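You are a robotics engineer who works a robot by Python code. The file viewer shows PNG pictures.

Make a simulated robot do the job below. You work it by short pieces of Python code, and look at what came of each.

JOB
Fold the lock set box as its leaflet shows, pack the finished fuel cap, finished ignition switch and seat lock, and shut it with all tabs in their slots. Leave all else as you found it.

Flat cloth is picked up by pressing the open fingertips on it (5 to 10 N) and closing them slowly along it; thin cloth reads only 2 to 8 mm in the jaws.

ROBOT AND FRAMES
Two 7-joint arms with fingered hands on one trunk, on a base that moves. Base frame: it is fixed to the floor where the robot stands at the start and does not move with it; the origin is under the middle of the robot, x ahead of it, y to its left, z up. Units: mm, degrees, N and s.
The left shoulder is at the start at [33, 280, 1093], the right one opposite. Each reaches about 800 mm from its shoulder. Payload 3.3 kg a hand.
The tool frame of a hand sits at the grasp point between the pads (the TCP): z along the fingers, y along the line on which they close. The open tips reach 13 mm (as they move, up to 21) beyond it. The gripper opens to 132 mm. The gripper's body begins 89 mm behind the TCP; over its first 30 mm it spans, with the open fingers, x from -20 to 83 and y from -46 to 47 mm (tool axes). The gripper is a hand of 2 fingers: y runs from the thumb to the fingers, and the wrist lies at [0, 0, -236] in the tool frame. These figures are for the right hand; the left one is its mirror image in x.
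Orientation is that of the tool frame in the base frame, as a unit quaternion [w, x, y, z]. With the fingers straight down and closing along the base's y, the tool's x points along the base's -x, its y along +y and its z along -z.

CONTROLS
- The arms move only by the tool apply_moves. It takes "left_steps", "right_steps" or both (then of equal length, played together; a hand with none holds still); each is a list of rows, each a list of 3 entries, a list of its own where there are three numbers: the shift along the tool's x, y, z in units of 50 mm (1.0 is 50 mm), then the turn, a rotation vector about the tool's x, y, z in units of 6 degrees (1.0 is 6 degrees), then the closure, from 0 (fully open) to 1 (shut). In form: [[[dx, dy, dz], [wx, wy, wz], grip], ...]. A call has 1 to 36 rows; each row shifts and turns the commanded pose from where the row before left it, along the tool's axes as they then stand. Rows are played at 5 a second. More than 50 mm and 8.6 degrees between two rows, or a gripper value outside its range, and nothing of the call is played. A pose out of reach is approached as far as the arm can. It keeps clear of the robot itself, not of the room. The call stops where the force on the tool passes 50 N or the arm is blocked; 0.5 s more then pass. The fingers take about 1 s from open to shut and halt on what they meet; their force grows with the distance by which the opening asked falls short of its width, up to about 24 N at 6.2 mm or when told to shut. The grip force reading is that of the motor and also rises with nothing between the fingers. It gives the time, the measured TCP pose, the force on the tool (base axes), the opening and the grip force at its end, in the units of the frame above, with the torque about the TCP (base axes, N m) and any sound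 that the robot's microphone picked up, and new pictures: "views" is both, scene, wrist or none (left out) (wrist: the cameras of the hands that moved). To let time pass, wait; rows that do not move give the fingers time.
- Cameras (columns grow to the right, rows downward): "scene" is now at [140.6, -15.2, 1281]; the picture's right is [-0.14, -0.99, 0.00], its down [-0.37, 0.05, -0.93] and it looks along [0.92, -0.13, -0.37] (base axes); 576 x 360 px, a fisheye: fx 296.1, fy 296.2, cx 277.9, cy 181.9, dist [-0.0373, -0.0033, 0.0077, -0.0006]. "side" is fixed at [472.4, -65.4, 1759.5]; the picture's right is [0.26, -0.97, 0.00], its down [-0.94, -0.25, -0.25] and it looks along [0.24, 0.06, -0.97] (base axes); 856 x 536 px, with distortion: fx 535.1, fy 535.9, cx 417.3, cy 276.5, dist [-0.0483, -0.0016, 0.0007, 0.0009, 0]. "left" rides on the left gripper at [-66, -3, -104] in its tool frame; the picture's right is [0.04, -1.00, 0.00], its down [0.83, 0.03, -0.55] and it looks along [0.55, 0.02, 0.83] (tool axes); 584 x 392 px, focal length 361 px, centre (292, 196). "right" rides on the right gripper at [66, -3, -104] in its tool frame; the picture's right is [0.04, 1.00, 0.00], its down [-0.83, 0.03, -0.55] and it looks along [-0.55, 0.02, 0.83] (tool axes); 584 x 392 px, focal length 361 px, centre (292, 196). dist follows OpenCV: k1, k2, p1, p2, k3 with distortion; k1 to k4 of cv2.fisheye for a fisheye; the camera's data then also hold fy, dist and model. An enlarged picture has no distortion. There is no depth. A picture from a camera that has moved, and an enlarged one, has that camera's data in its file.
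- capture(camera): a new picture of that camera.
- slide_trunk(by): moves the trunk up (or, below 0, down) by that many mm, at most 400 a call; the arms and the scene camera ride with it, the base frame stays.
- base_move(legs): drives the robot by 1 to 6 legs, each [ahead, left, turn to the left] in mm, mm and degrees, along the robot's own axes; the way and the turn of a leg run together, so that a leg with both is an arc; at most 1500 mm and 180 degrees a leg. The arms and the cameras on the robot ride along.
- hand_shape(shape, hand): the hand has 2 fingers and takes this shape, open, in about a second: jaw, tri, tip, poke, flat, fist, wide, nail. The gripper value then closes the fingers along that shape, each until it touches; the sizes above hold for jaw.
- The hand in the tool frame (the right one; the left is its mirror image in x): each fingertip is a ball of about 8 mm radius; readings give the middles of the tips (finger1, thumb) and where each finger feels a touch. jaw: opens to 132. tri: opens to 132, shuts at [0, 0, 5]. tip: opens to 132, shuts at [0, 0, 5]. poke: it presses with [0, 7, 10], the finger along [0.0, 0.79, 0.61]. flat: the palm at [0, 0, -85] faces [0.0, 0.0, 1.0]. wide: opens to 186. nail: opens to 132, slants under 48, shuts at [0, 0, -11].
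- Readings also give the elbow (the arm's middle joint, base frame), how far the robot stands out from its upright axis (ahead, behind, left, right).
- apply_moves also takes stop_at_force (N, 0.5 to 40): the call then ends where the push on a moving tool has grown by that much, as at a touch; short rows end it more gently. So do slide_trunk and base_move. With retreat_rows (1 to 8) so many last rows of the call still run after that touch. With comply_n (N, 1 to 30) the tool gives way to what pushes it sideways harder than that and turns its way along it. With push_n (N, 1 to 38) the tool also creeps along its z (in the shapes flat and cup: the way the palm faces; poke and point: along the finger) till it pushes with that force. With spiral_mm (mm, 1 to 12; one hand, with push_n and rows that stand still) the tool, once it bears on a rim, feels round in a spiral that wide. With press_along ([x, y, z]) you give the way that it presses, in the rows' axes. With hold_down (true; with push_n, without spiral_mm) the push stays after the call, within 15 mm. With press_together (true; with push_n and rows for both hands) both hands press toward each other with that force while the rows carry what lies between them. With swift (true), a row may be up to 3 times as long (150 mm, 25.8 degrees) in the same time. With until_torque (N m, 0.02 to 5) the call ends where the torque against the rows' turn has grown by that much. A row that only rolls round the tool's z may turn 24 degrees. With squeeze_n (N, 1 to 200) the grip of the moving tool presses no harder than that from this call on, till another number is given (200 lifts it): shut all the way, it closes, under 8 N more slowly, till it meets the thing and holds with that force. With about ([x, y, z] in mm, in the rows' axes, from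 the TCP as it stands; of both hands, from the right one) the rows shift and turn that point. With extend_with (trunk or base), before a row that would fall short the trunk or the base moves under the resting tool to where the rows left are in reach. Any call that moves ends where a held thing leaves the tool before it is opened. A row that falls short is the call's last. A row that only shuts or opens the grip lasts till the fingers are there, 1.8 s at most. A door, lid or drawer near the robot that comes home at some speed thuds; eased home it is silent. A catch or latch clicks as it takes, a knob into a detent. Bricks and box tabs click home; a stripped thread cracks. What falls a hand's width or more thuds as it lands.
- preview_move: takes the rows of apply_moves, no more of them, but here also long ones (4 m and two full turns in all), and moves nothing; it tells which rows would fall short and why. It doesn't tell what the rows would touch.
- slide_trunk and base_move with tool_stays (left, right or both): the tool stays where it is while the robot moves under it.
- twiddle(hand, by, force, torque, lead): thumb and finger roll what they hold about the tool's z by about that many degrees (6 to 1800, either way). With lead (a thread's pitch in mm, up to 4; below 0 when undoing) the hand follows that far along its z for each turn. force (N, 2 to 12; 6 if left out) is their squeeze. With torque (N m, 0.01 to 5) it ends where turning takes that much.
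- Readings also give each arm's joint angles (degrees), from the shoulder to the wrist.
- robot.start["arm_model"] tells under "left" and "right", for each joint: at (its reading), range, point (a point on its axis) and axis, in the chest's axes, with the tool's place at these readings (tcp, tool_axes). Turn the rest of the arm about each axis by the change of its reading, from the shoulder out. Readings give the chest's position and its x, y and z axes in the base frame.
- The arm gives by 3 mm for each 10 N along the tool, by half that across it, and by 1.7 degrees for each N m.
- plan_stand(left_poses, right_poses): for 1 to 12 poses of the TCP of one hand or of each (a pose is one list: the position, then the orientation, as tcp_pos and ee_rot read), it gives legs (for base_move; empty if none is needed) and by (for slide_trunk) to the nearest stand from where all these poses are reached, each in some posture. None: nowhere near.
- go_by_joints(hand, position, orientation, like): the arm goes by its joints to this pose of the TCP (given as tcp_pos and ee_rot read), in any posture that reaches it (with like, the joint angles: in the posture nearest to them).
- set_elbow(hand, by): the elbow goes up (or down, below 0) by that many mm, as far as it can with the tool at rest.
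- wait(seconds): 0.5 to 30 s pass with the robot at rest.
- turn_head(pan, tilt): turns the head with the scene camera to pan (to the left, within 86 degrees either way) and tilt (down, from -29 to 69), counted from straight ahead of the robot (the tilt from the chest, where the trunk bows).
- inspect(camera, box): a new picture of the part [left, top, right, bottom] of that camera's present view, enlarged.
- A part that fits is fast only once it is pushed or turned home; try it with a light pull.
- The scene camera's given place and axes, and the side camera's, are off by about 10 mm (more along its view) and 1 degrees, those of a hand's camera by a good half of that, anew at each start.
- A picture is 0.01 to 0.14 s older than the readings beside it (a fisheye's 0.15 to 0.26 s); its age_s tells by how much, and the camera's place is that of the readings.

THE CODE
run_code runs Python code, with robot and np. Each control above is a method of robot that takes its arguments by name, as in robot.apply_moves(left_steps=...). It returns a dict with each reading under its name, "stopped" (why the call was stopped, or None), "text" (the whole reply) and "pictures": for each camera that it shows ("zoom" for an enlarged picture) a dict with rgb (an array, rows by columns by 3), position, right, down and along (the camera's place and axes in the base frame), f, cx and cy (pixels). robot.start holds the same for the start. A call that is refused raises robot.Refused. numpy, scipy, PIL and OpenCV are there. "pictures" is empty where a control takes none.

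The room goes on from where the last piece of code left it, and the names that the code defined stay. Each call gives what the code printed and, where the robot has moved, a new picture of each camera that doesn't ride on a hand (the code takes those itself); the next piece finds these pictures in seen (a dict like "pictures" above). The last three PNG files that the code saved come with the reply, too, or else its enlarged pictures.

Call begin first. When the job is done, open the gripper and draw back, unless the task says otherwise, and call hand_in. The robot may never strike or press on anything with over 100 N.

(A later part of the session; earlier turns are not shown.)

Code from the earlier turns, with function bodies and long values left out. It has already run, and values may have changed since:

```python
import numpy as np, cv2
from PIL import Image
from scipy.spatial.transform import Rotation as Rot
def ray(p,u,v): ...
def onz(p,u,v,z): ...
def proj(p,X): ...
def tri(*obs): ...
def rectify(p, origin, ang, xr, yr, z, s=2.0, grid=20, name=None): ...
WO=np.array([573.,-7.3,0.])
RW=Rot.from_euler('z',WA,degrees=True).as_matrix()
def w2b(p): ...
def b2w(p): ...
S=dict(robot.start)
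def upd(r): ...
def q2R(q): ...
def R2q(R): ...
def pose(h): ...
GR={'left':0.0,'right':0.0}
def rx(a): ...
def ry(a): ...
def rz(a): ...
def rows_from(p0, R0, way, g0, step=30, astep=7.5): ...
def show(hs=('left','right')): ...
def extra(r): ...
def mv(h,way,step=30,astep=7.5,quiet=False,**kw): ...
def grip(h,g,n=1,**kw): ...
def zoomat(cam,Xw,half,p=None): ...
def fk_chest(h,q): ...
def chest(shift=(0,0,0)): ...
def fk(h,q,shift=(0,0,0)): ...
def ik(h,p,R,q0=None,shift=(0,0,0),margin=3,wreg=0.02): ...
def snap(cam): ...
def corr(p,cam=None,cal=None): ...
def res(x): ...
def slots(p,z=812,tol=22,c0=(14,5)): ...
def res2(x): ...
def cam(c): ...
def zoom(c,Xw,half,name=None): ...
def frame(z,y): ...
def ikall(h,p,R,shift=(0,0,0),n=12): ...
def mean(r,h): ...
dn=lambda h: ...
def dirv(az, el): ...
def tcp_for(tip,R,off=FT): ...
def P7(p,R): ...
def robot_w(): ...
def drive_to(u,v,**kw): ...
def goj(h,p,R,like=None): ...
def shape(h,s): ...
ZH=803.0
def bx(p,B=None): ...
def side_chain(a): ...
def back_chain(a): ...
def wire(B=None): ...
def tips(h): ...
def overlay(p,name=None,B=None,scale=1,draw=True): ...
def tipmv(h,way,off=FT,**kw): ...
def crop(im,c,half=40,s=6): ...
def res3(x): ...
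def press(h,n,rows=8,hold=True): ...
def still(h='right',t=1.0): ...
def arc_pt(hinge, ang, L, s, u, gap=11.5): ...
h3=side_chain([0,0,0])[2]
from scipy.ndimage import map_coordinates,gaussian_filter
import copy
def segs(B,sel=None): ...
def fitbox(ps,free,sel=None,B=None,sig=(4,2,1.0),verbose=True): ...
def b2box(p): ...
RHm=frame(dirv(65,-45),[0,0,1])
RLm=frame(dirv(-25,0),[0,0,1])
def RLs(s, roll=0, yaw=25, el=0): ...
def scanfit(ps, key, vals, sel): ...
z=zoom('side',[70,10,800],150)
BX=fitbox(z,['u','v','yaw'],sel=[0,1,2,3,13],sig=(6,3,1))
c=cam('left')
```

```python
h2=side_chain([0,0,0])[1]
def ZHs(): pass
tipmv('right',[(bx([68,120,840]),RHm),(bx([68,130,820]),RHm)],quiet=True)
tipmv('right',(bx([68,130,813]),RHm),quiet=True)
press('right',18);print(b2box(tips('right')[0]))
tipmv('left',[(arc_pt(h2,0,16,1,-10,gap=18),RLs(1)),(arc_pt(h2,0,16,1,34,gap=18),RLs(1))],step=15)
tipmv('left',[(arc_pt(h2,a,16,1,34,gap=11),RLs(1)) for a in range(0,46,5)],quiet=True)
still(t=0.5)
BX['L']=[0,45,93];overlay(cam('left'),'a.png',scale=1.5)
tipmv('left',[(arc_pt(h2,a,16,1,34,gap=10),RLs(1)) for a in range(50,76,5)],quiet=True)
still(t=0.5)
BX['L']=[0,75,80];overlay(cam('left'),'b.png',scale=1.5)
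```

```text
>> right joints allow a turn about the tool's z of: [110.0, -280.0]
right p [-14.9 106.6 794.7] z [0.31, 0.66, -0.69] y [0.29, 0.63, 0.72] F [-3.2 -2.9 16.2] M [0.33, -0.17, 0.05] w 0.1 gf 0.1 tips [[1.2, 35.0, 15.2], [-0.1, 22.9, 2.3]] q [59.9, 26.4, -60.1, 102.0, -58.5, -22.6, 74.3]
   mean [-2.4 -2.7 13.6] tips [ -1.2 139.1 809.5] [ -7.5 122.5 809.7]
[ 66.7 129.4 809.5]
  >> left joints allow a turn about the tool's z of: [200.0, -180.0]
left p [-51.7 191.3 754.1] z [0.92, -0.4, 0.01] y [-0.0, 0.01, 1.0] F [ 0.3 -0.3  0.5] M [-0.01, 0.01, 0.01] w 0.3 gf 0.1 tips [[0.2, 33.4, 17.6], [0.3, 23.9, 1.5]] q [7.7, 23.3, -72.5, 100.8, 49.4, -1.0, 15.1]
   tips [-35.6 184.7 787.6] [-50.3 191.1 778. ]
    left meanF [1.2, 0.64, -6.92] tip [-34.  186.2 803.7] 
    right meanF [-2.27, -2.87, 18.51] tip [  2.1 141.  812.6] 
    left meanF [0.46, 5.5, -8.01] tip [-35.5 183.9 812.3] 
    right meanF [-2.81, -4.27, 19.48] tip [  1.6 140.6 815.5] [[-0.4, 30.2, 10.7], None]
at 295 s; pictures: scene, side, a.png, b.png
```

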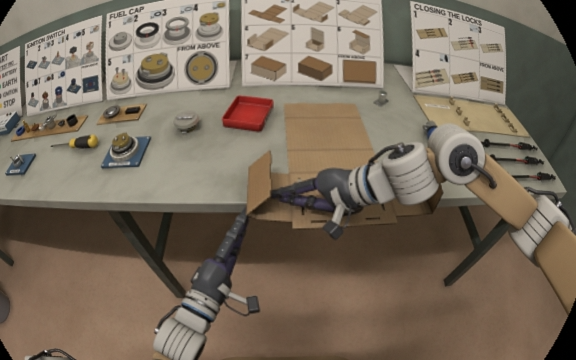

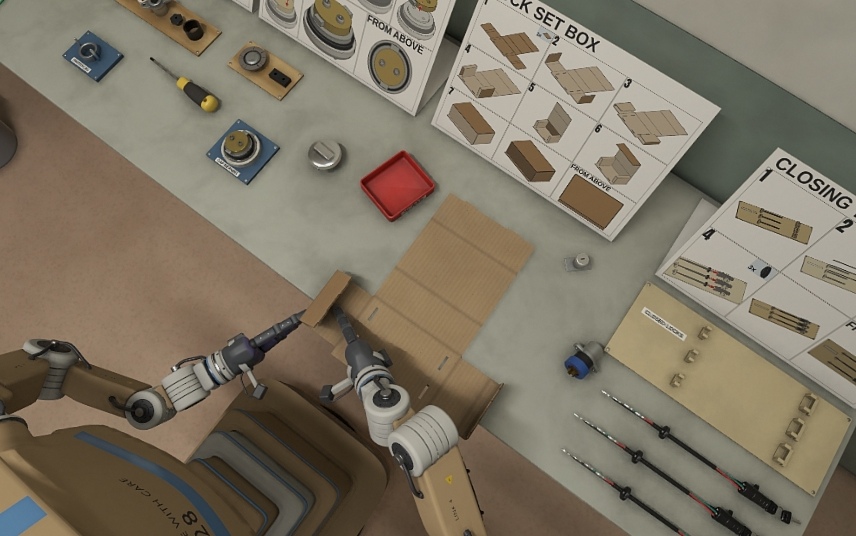

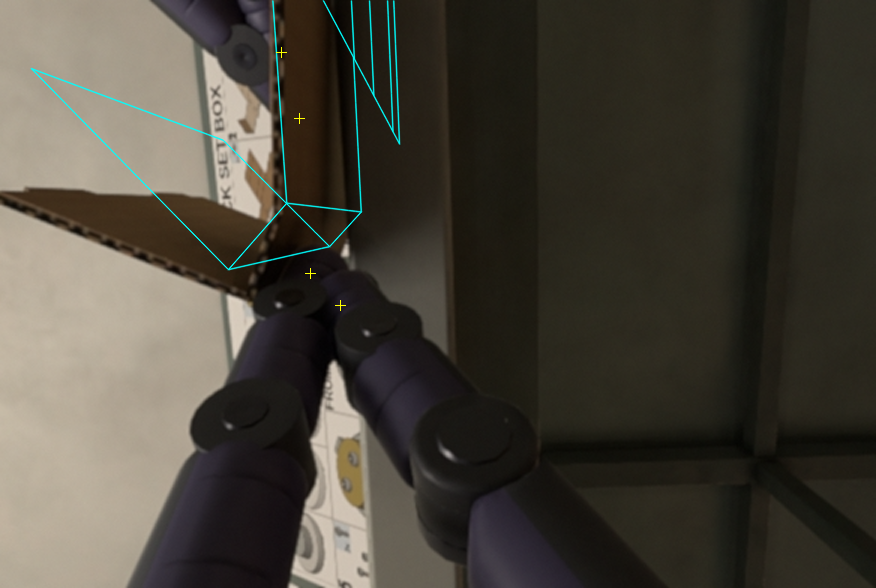

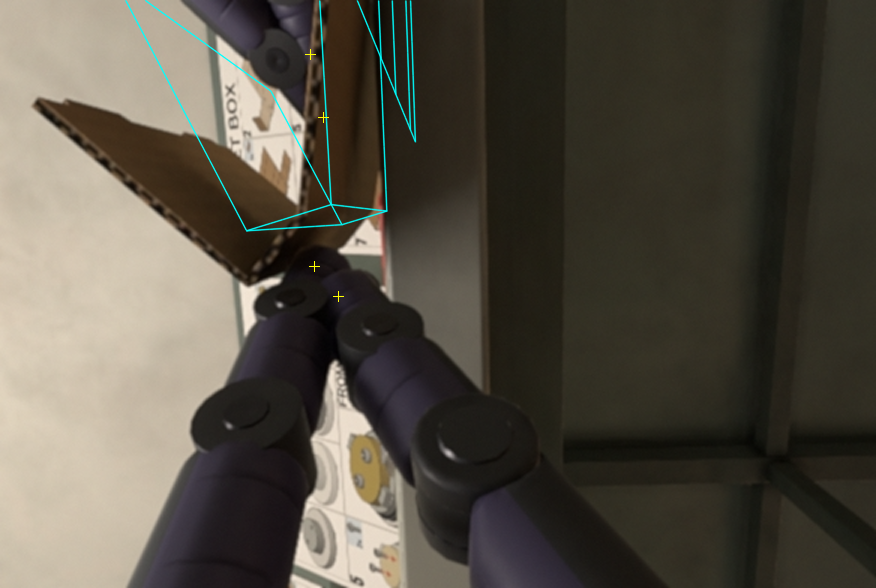

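```python
def profile(p,s,name=None,ub=15.5,orng=(60,215),zr=(-15,85),sc=6,model=True):
    W=int((orng[1]-orng[0])*sc);H=int((zr[1]-zr[0])*sc)
    oo=(orng[1]-np.arange(W)/sc) if s>0 else (orng[0]+np.arange(W)/sc);zz=zr[1]-np.arange(H)/sc
    Z,O=np.meshgrid(zz,oo,indexing='ij')
    P=np.stack([np.full(O.shape,ub),s*O,ZH+Z],-1).reshape(-1,3)@rz(BX['yaw']).T+[BX['u'],BX['v'],0]
    P=P@RW.T+WO
    px=proj(p,P).reshape(H,W,2).astype(np.float32)
    px[((P-p['position'])@p['along']<10).reshape(H,W)]=-100
    im=cv2.remap(np.ascontiguousarray(p['rgb']),px[...,0],px[...,1],cv2.INTER_CUBIC)
    im=(255*(im/255.)**0.65).astype(np.uint8)
    def xy(o,z): return (int(((orng[1]-o) if s>0 else (o-orng[0]))*sc),int((zr[1]-z)*sc))
    for o in range(orng[0]//10*10,orng[1],10):
        cv2.putText(im,str(o),(xy(o,0)[0]-12,12),0,0.4,(0,0,255),1)
        for z in range(zr[0]//10*10,zr[1],10): cv2.circle(im,xy(o,z),1,(0,0,255),-1)
    for z in range(zr[0]//10*10,zr[1],10): cv2.putText(im,str(z),(2,xy(0,z)[1]+4),0,0.4,(0,0,255),1)
    if model:
        c=np.vstack([[orng[0],0],side_chain(BX['L' if s>0 else 'R'])])
        for a,b in zip(c[:-1],c[1:]): cv2.line(im,xy(*a),xy(*b),(0,255,255),1,cv2.LINE_AA)
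    for h in('left','right'):
        t=b2box(tips(h)[0]);cv2.circle(im,xy(s*t[1],t[2]-ZH),int(8.5*sc),(255,255,0),1)
    if name: Image.fromarray(im).save(name)
    return im
BX['L']=[6,35,93]
profile(cam('left'),1,'a.png')
tipmv('left',(arc_pt(h2,30,22,1,34,gap=20),RLs(1)),quiet=True)
still(t=0.5)
BX['L']=[0,15,93]
profile(cam('left'),1,'b.png')
```

```text
left meanF [0.12, 0.33, -0.15] tip [-35.2 194.9 797. ] 
    right meanF [-0.27, -1.17, 15.27] tip [  2.3 139.8 810.3]
at 296 s; pictures: scene, side, a.png, b.png
```

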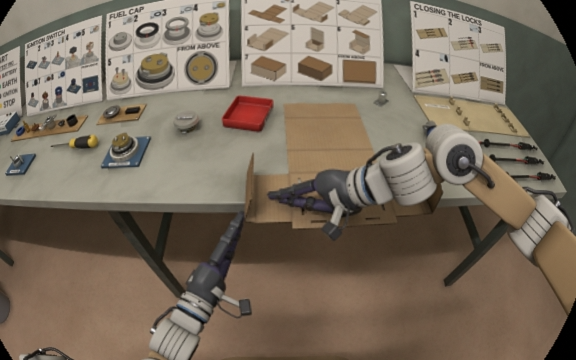

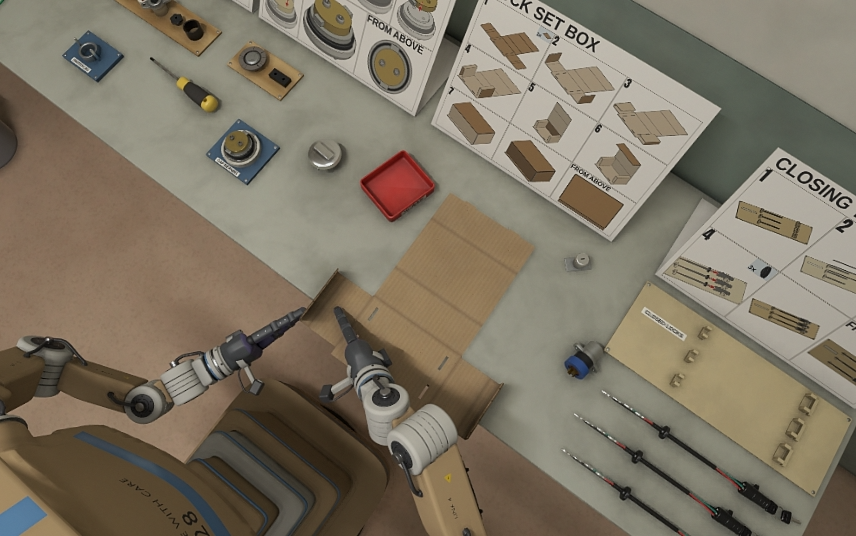

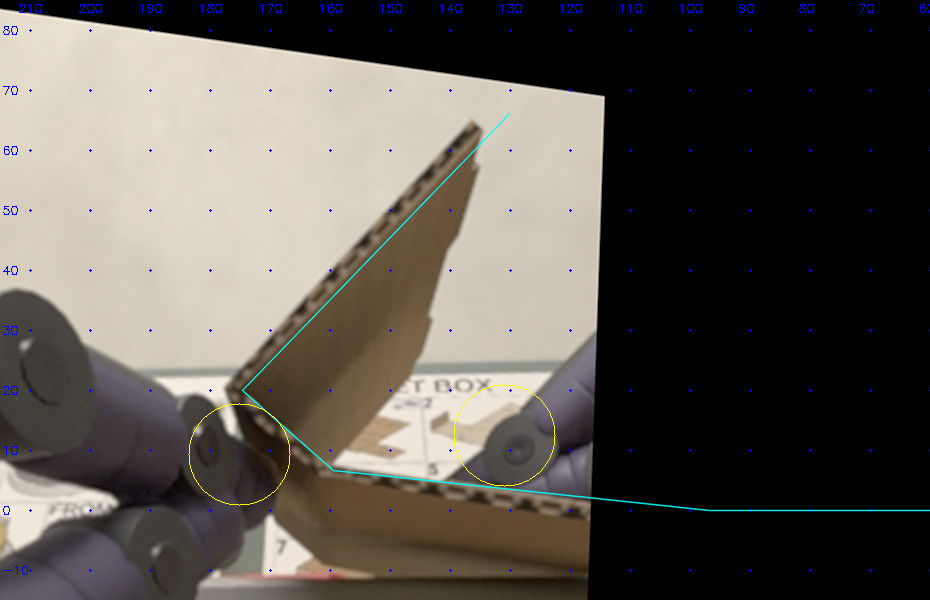

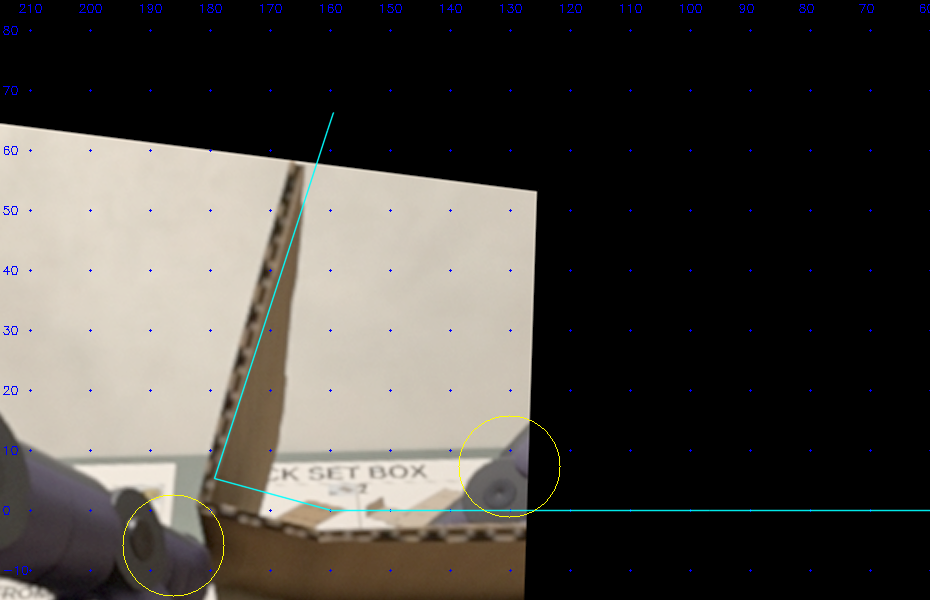

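```python
def corner_pt(s,th,beta,u,d=9.5,h1=0):
    c=side_chain([h1,th,0])[2];a=np.radians(h1+th+beta)
    return bx([u,s*(c[0]+d*np.sin(a)),ZH-0.7+c[1]-d*np.cos(a)])
tipmv('right',[(tips('right')[0]+[0,-2,10],RHm),(bx([70,138,820]),RHm)],quiet=True)
tipmv('right',(bx([70,138,812]),RHm),quiet=True)
press('right',18);print(b2box(tips('right')[0]))
tipmv('left',[(corner_pt(1,a,25,34,d=9),RLs(1)) for a in range(10,61,5)],quiet=True)
still(t=0.5)
BX['L']=[0,55,93]
profile(cam('left'),1,'a.png')
```

```text
>> right joints allow a turn about the tool's z of: [110.0, -280.0]
right p [-12.5 116.2 796.8] z [0.3, 0.66, -0.69] y [0.29, 0.63, 0.72] F [-3.7 -4.  17.3] M [0.34, -0.18, 0.02] w 0.1 gf 0.0 tips [[0.8, 35.9, 16.4], [0.3, 22.9, 1.7]] q [60.3, 24.4, -60.3, 100.5, -58.6, -23.4, 74.4]
   mean [-2.  -2.8 13.1] tips [  2.3 149.7 811.4] [ -5.5 131.7 812.2]
[ 70.5 140.  811.4]
    left meanF [-0.84, 4.0, 0.07] tip [-33.1 190.4 819.5] 
    right meanF [-2.96, -3.75, 17.09] tip [  2.4 149.7 811.3]
at 302 s; pictures: scene, side, a.png
```

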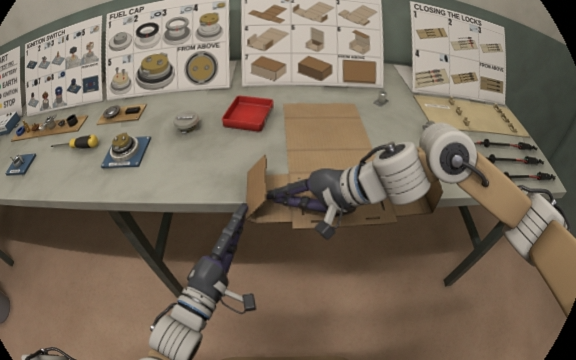

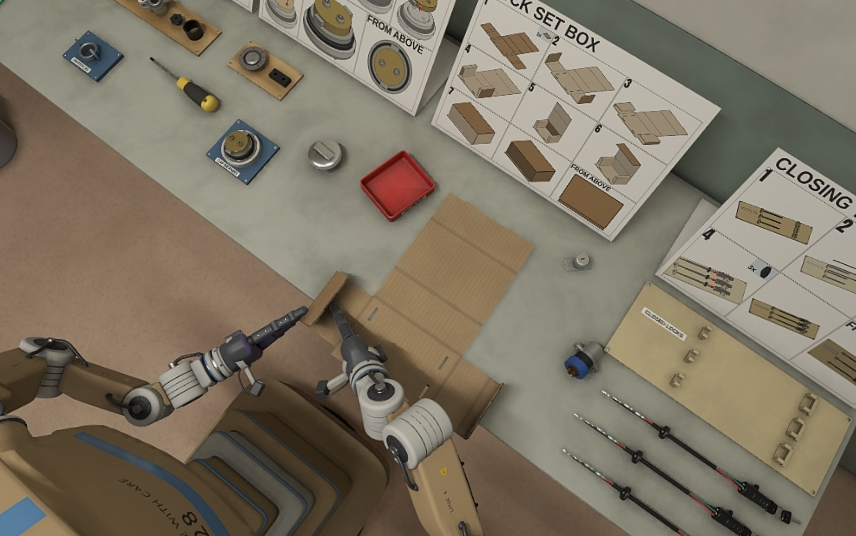

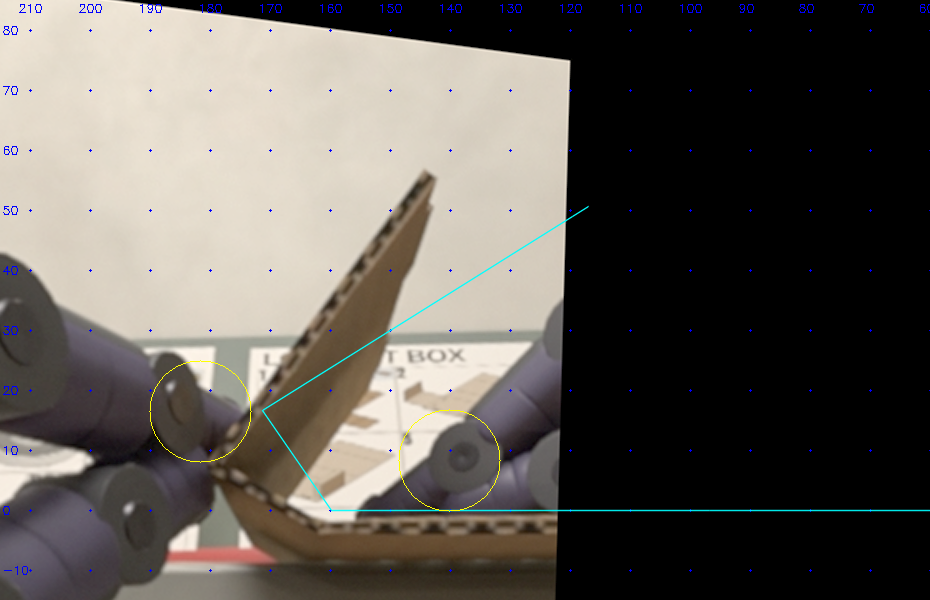

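```python
def pol(s,phi,r,u,c=(160.2,-1.0)):
    a=np.radians(phi);return bx([u,s*(c[0]+r*np.cos(a)),ZH+c[1]+r*np.sin(a)])
tipmv('left',[(pol(1,30,40,34),RLs(1)),(pol(1,-20,38,34),RLs(1)),(pol(1,-35,24,34),RLs(1))],quiet=True)
tipmv('left',[(pol(1,a,22,34),RLs(1)) for a in range(-30,36,5)],quiet=True)
still(t=0.5)
BX['L']=[0,55,93]
profile(cam('left'),1,'a.png')
```

```text
left meanF [-0.15, 2.54, -2.46] tip [-32.6 189.8 816.1] 
    right meanF [-2.5, -3.84, 17.45] tip [  2.5 150.3 809.8]
at 307 s; pictures: scene, side, a.png
```

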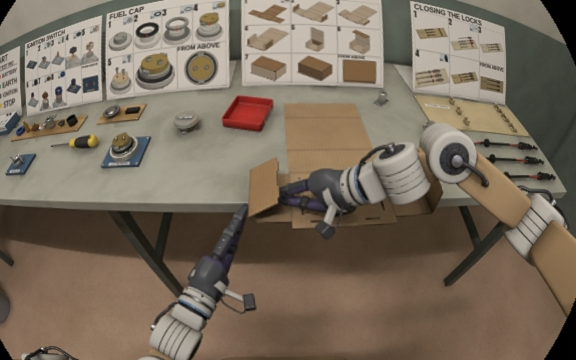

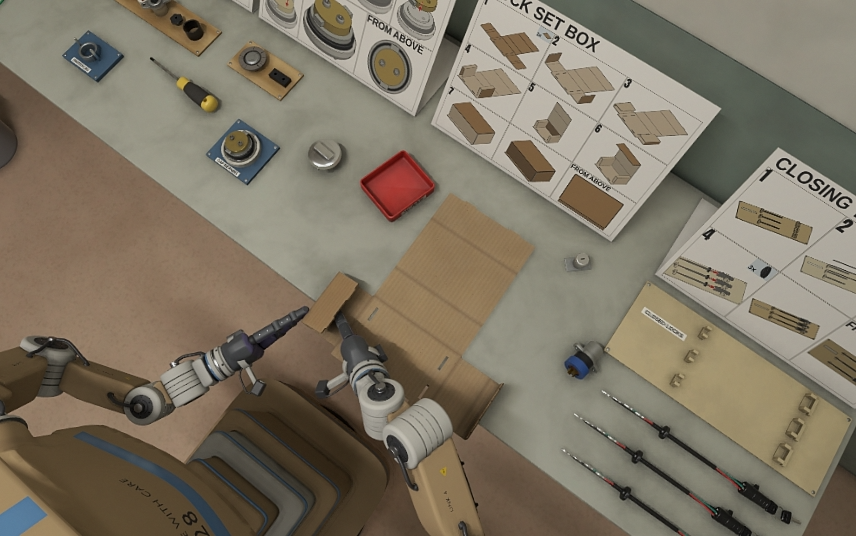

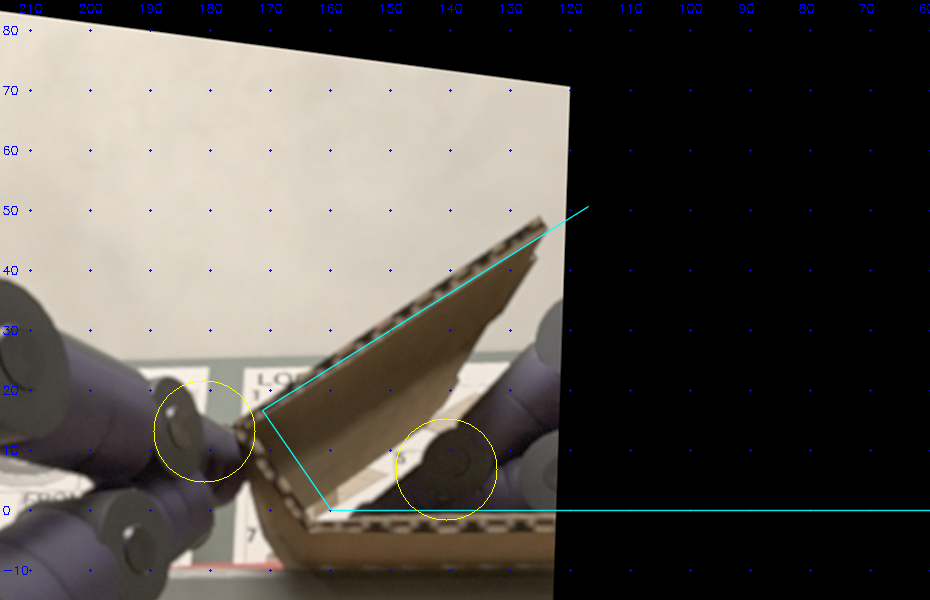

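```python
still(t=1)
tipmv('left',[(pol(1,10,23,34),RLs(1)),(pol(1,-10,25,34),RLs(1))],quiet=True)
tipmv('right',[(tips('right')[0]+[0,-4,9],RHm),(bx([72,108,819]),RHm)],quiet=True)
tipmv('right',(bx([72,108,812]),RHm),quiet=True)
press('right',18);print(b2box(tips('right')[0]))
tipmv('left',[(pol(1,a,22,34),RLs(1)) for a in range(0,64,7)],quiet=True)
still(t=1.5)
BX['L']=[0,80,90]
profile(cam('left'),1,'a.png')
```

```text
left meanF [-0.48, 2.88, -2.06] tip [-32.6 189.8 816.1] 
    right meanF [-2.54, -3.4, 17.41] tip [  2.5 150.3 809.8] 
  >> right joints allow a turn about the tool's z of: [110.0, -260.0]
right p [-10.1  85.7 793.9] z [0.31, 0.66, -0.69] y [0.29, 0.63, 0.72] F [-3.7 -4.3 17.8] M [0.34, -0.2, 0.01] w 0.1 gf 0.0 tips [[-0.3, 36.4, 16.8], [-0.7, 24.0, 1.1]] q [59.1, 29.4, -58.2, 102.8, -59.3, -20.6, 72.9]
   mean [-2.7 -2.9 14.2] tips [  5.9 119.4 808.6] [ -2.2 101.2 810.5]
[ 73.3 109.6 808.6]
    left meanF [-0.01, 0.02, -0.02] tip [-36.5 179.9 822.5] 
    right meanF [-3.05, -3.66, 16.82] tip [  6.  119.6 808.3]
at 317 s; pictures: scene, side, a.png
```

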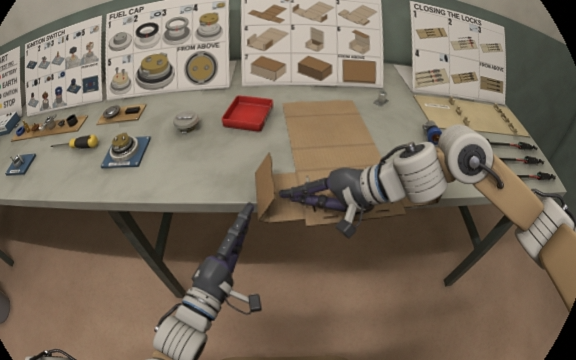

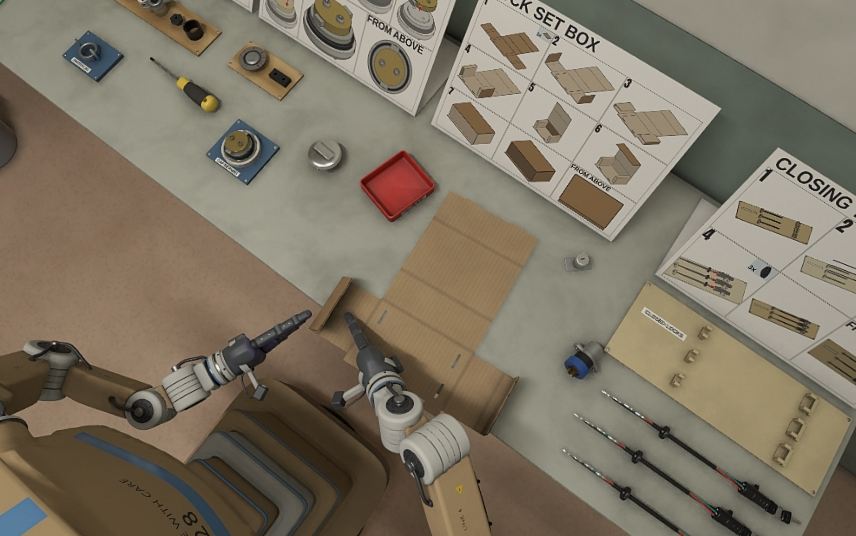

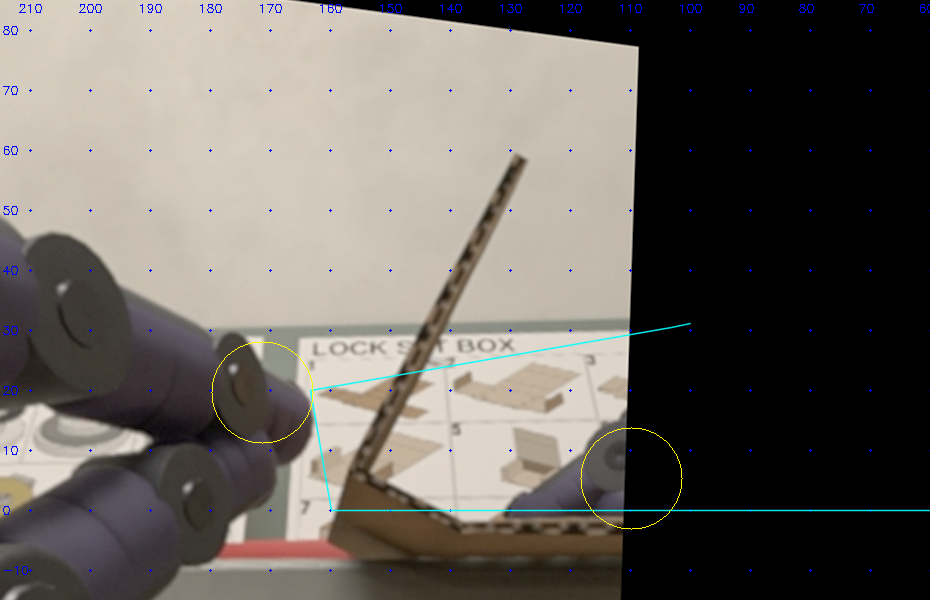

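```python
def unpress(h,d=(0,0,16)):
    p,R=pose(h);mv(h,(p+np.array(d,float),R,GR[h]),quiet=True)
def locate(sel=[0,1,2,3,7,8,9,13,14,15],wide=True,name=None):
    global BX
    z=zoom('side',[70,10,800],150)
    BX=fitbox(z,['u','v','yaw'],sel=sel,sig=(10,5,2,1) if wide else (3,1))
    if name: overlay(z,name)
    return z
unpress('right',(0,-3,18))
tipmv('left',(pol(1,20,45,20),RLs(1)),quiet=True)
BX['v']-=24;BX['yaw']+=3;BX['L']=[0,25,93]
z=locate(name='a.png')
```

```text
fit {'u': -54.8, 'v': -15.9, 'yaw': 5.4, 'R': [0.0, 0.0, 92.0], 'L': [0, 25, 93], 'B': [0, 0, 0]}
at 319 s; pictures: scene, side, a.png
```

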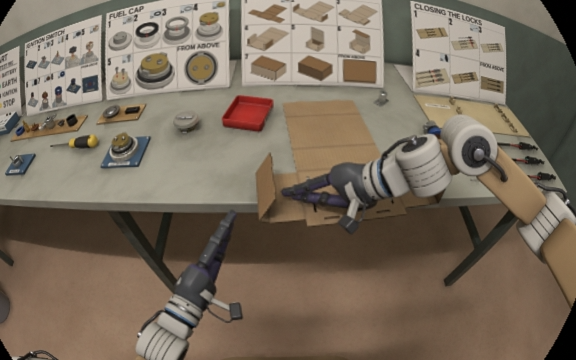

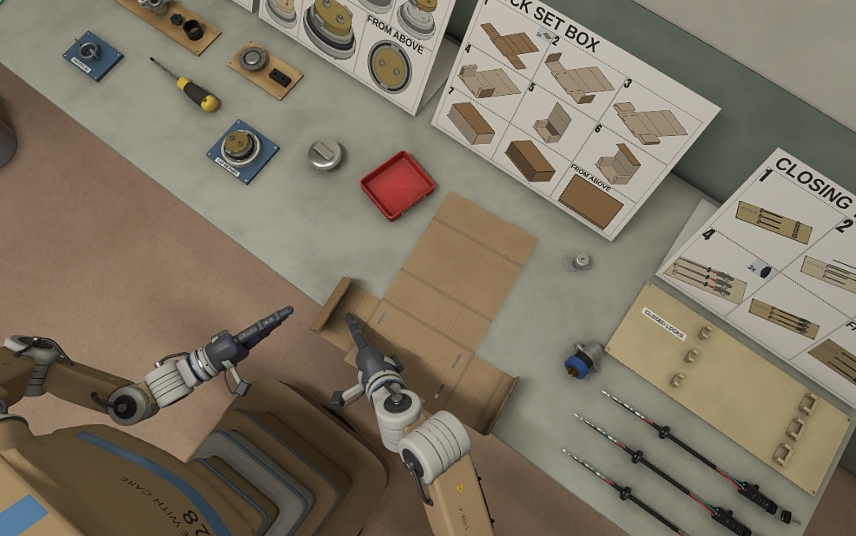

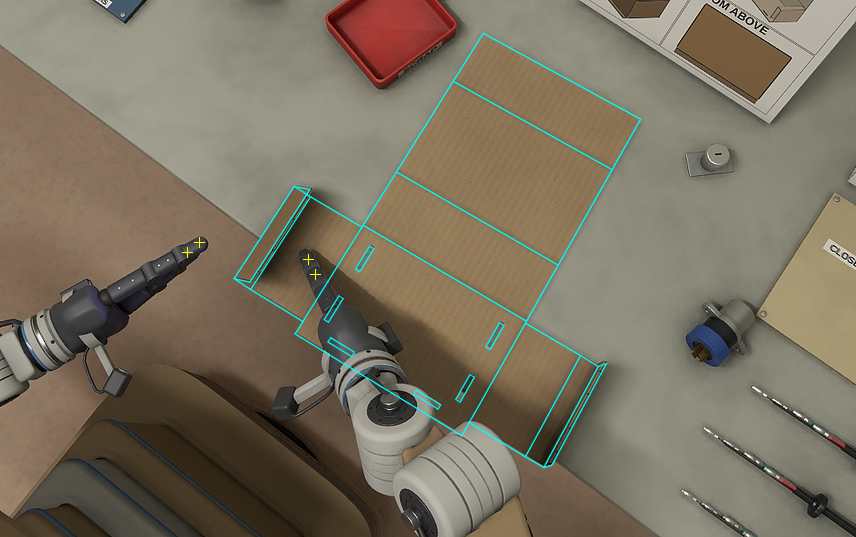

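```python
def seat(h,pb,R,n):
    tipmv(h,(bx([pb[0],pb[1],826]),R),quiet=True)
    tipmv(h,(bx([pb[0],pb[1],812.5]),R),quiet=True,step=7)
    grip_q(h,n)
    print('   seated',b2box(tips(h)[0]),RW.T@np.array(S[h+'_force']))
def grip_q(h,n,rows=8):
    r=upd(robot.apply_moves(**{h+'_steps':[[[0,0,0],[0,0,0],GR[h]]]*rows},push_n=n,press_along=dn(h),hold_down=True))
    if r['stopped']: print('STOP',r['stopped'])
seat('right',(72,109),RHm,18)
tipmv('left',[(pol(1,-15,40,20),RLs(1)),(pol(1,-20,25,34),RLs(1))],quiet=True)
tipmv('left',[(pol(1,a,22,34),RLs(1)) for a in range(-14,64,7)],quiet=True)
still(t=1.5)
BX['L']=[0,80,90]
profile(cam('left'),1,'a.png')
```

```text
seated [ 74.  110.2 810. ] [-5.1 -4.  17.8]
    left meanF [-0.81, 3.4, -1.55] tip [-36.8 158.1 825.4] 
    right meanF [-0.65, -0.0, 18.49] tip [  7.5 100.  807.7] [[-0.3, 27.9, 12.5], None]
at 328 s; pictures: scene, side, a.png
```

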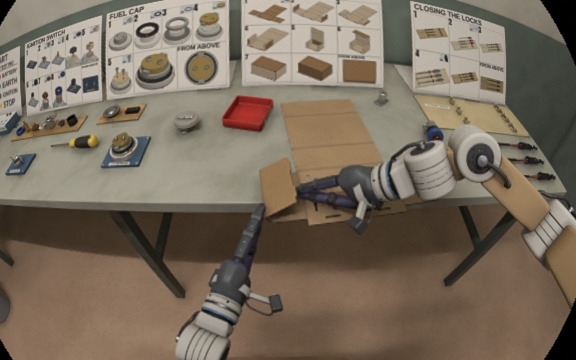

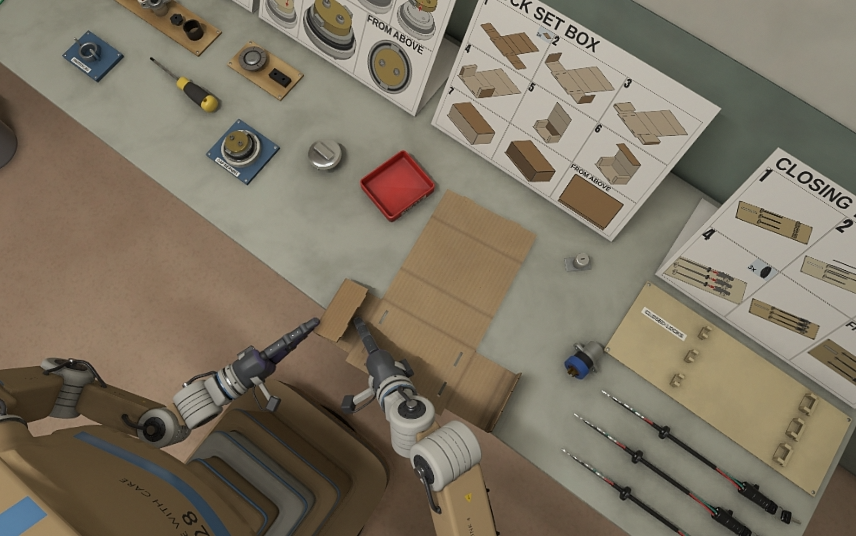

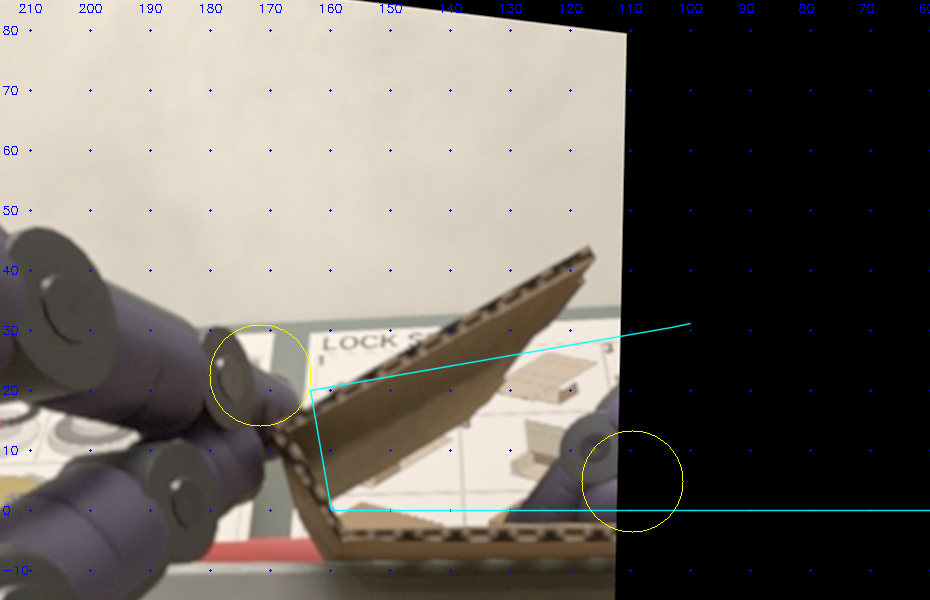

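```python
EST={}
def mv(h,way,step=30,astep=7.5,quiet=False,**kw):
    if isinstance(way,tuple): way=[way]
    p0,R0=EST.get(h) or pose(h)
    pm,Rm=pose(h)
    if np.linalg.norm(pm-p0)>12: p0,R0=pm,Rm
    rows=rows_from(p0,R0,way,GR[h],step,astep);bad=False
    for i in range(0,len(rows),36):
        r=upd(robot.apply_moves(**{h+'_steps':rows[i:i+36]},**kw))
        GR[h]=rows[min(i+35,len(rows)-1)][2]
        if 'out of reach' in r['text']: bad=True
        if not quiet or r['stopped'] or bad: extra(r)
        if r['stopped']: print('STOPPED',r['stopped']);bad=True;break
    pm,Rm=pose(h);pt=np.array(way[-1][0],float);Rt=[w[1] for w in [(0,R0)]+list(way) if w[1] is not None][-1]
    if bad or 'push_n' in kw or 'comply_n' in kw: EST.pop(h,None)
    else:
        F=np.linalg.norm(S[h+'_force']);k=0.0 if F>1.8 else (0.35 if h in EST and np.linalg.norm(pm-pt)<4 else 1.0)
        EST[h]=(pt+k*(pm-pt),Rt@Rot.from_rotvec(k*Rot.from_matrix(Rt.T@Rm).as_rotvec()).as_matrix())
    if not quiet: show(h)
    return r
_drive=drive_to;_goj=goj
def drive_to(*a,**k): EST.clear();return _drive(*a,**k)
def goj(h,*a,**k): EST.pop(h,None);return _goj(h,*a,**k)
_gq=grip_q
def grip_q(h,n,rows=8): _gq(h,n,rows);EST.pop(h,None)
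def unpress(h,d=(0,0,18)):
    EST.pop(h,None);p,R=pose(h);mv(h,(p+np.array(d,float),R,GR[h]),quiet=True)
tipmv('left',(pol(1,25,45,25),RLs(1)),quiet=True)
unpress('right',(0,-3,18))
BX['L']=[0,28,93];BX['yaw']+=1.5;BX['v']-=3
z=locate(name='b.png')
print('table edge in box u at outward 165:',b2box([-7,bx([60,165,0])[1],0]))
```

```text
fit {'u': -51.2, 'v': -26.0, 'yaw': 7.9, 'R': [0.0, 0.0, 92.0], 'L': [0, 28, 93], 'B': [0, 0, 0]}
table edge in box u at outward 165: [ 67.4 164.    0. ]
at 330 s; pictures: scene, side, b.png
```

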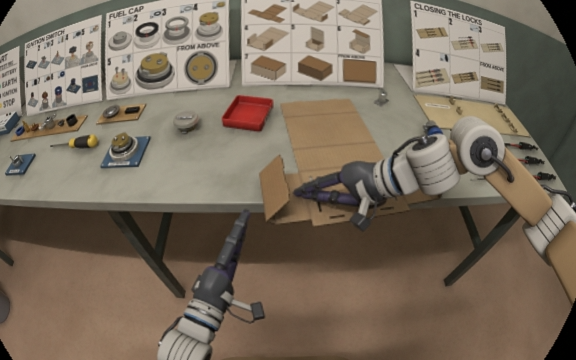

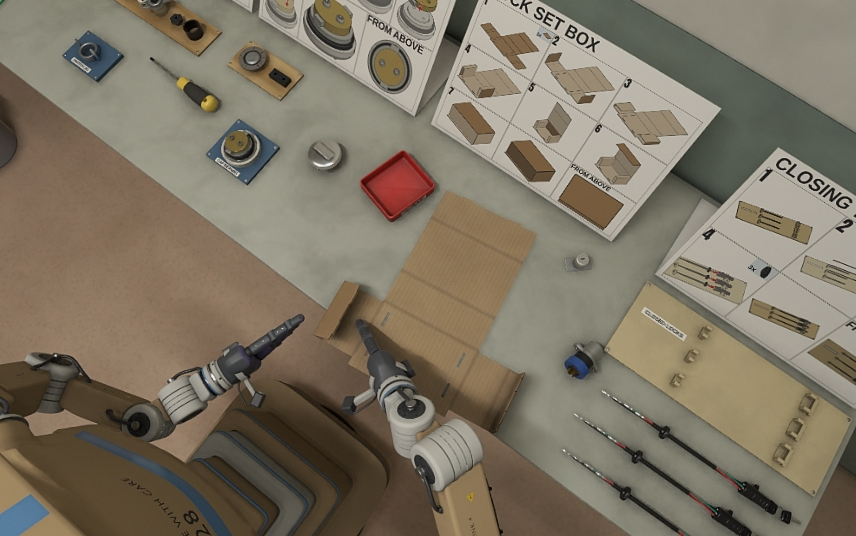

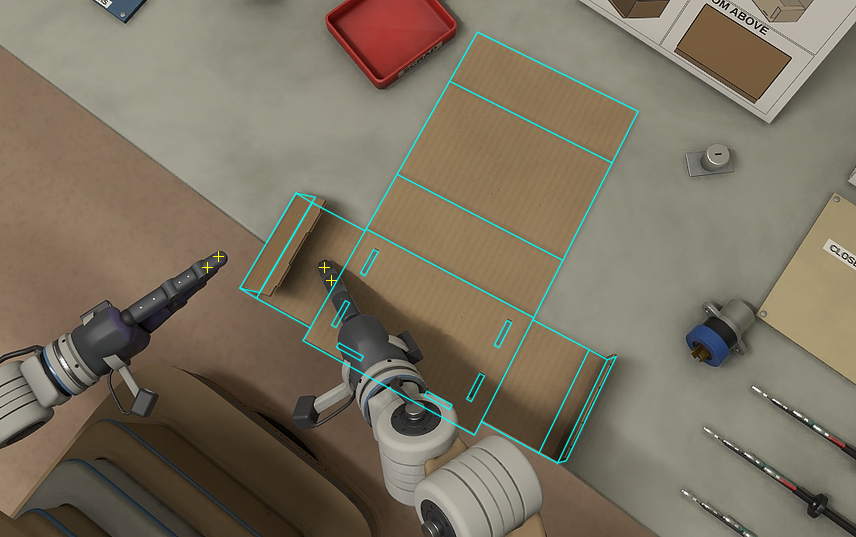

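```python
scanfit([z],('L',1),np.arange(20,70),[4])
seat('right',(76,108),RHm,18)
tipmv('left',[(pol(1,-5,40,30),RLs(1)),(pol(1,-5,26,53),RLs(1))],quiet=True)
print(b2box(tips('left')[0]))
profile(cam('left'),1,'b.png')
tipmv('left',[(pol(1,a,21.5,54),RLs(1)) for a in range(0,57,7)],quiet=True)
still(t=1.0)
BX['L']=[0,75,90]
profile(cam('left'),1,'a.png')
```

```text
scan ('L', 1) 38.0
   seated [ 77.3 108.2 808.6] [-1.5 -0.7 19.4]
[ 53.6 184.8 804.9]
    left meanF [-0.73, 3.01, -2.48] tip [-20.2 154.8 819.3] 
    right meanF [-1.37, -0.15, 18.33] tip [ 11.7  92.5 808.7] [[0.1, 28.3, 11.5], None]
at 337 s; pictures: scene, side, b.png, a.png
```

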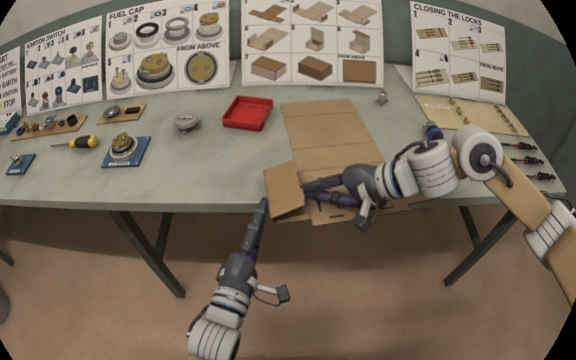

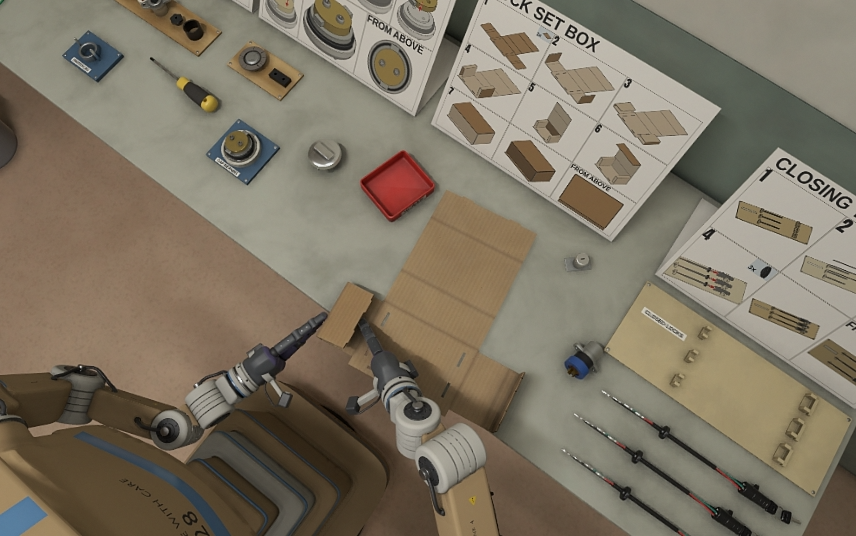

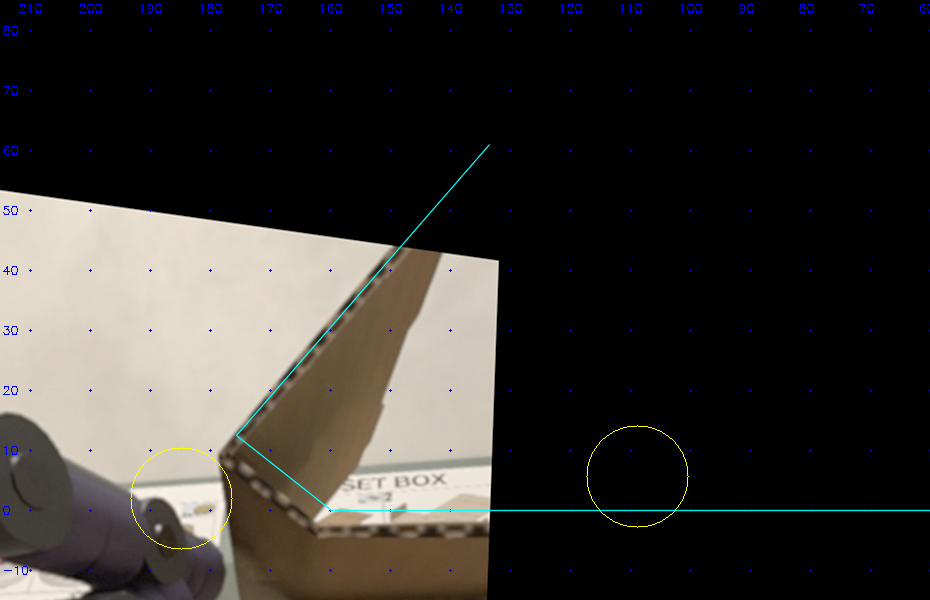

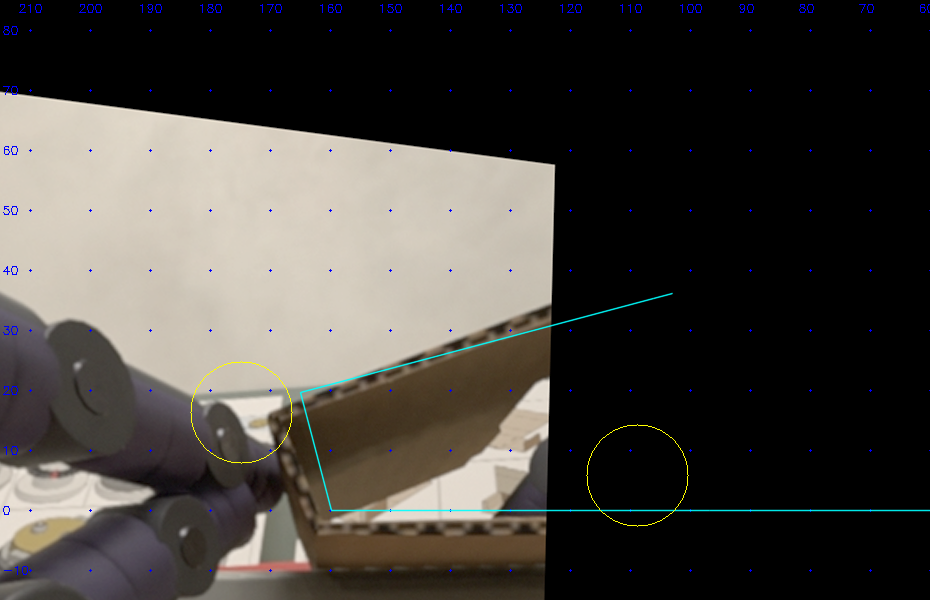

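```python
tipmv('left',[(pol(1,a,21.5,55),RLs(1)) for a in (62,68,72)],quiet=True)
still(t=3.0)
BX['L']=[0,82,88]
profile(cam('left'),1,'a.png')
tipmv('left',[(pol(1,40,23,54),RLs(1)),(pol(1,15,28,54),RLs(1))],quiet=True)
unpress('right',(0,-8,18))
tipmv('right',(bx([80,50,835]),RHm),quiet=True)
z=locate(wide=False);scanfit([z],('L',1),np.arange(30,90),[4]);overlay(z,'b.png')
```

```text
left meanF [-0.96, 3.03, -1.25] tip [-20.2 150.8 821.4] 
    right meanF [-1.04, -0.23, 18.54] tip [ 11.8  92.4 808.6] [[-0.5, 27.8, 12.0], None]
fit {'u': -45.6, 'v': -35.4, 'yaw': 9.7, 'R': [0.0, 0.0, 92.0], 'L': [0, 82, 88], 'B': [0, 0, 0]}
scan ('L', 1) 55.0
at 345 s; pictures: scene, side, a.png, b.png
```

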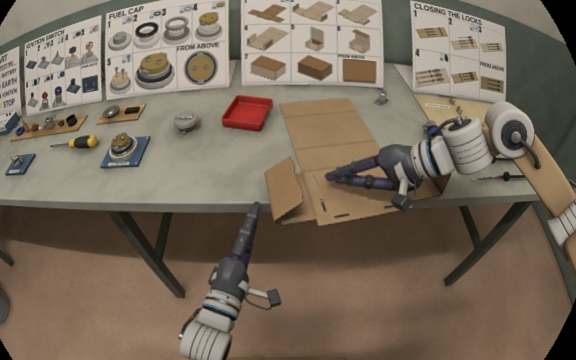

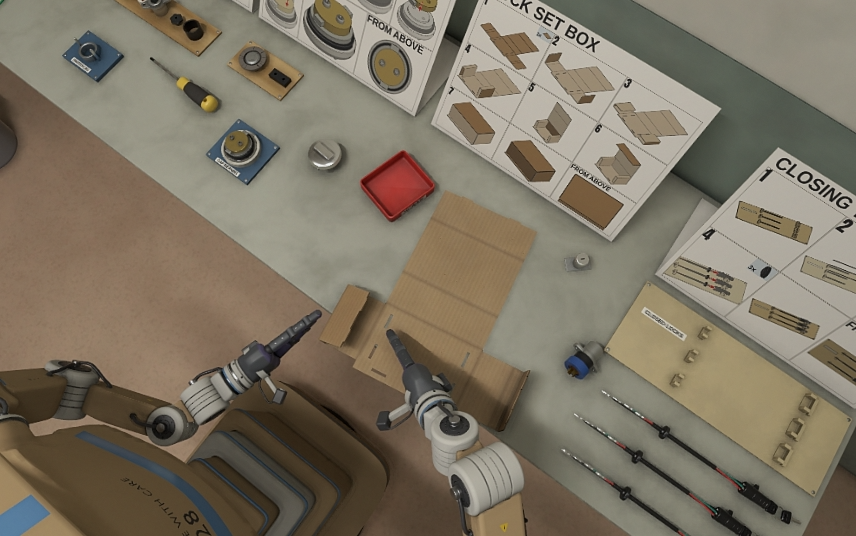

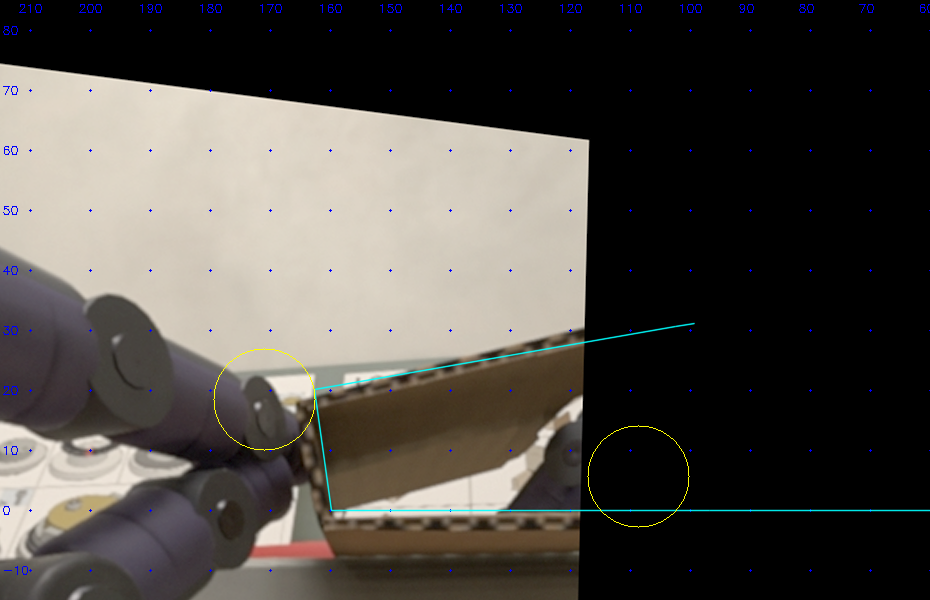

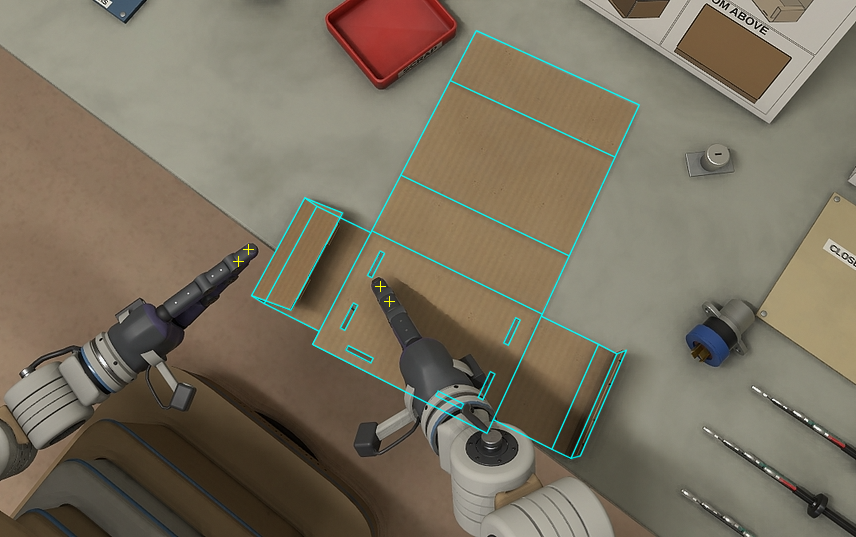

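```python
def oz(s,o,z,u): return bx([u,s*o,ZH+z])
seat('right',(78,56),RHm,18)
tipmv('left',[(oz(1,190,8,50),RLs(1)),(oz(1,183,11,55),RLs(1))],quiet=True)
print(b2box(tips('left')[0]))
tipmv('left',[(oz(1,o,z,58),RLs(1)) for o,z in((179,14),(175,17),(171,19),(167.5,20),(164,20.5),(161,20.5))],quiet=True)
still(t=0.5);print(b2box(tips('left')[0]))
BX['L']=[0,95,90]
profile(cam('left'),1,'a.png')
```

```text
seated [ 78.9  57.7 807.4] [-3.3 -0.9 20.2]
[ 56.6 183.7 815.4]
    left meanF [-0.87, 3.0, 0.77] tip [-14.8 135.3 826.9] 
    right meanF [-1.8, 1.07, 19.09] tip [ 21.9  34.9 809.4] [[0.1, 28.2, 11.6], None]
[ 59.2 163.  826.9]
at 351 s; pictures: scene, side, a.png
```

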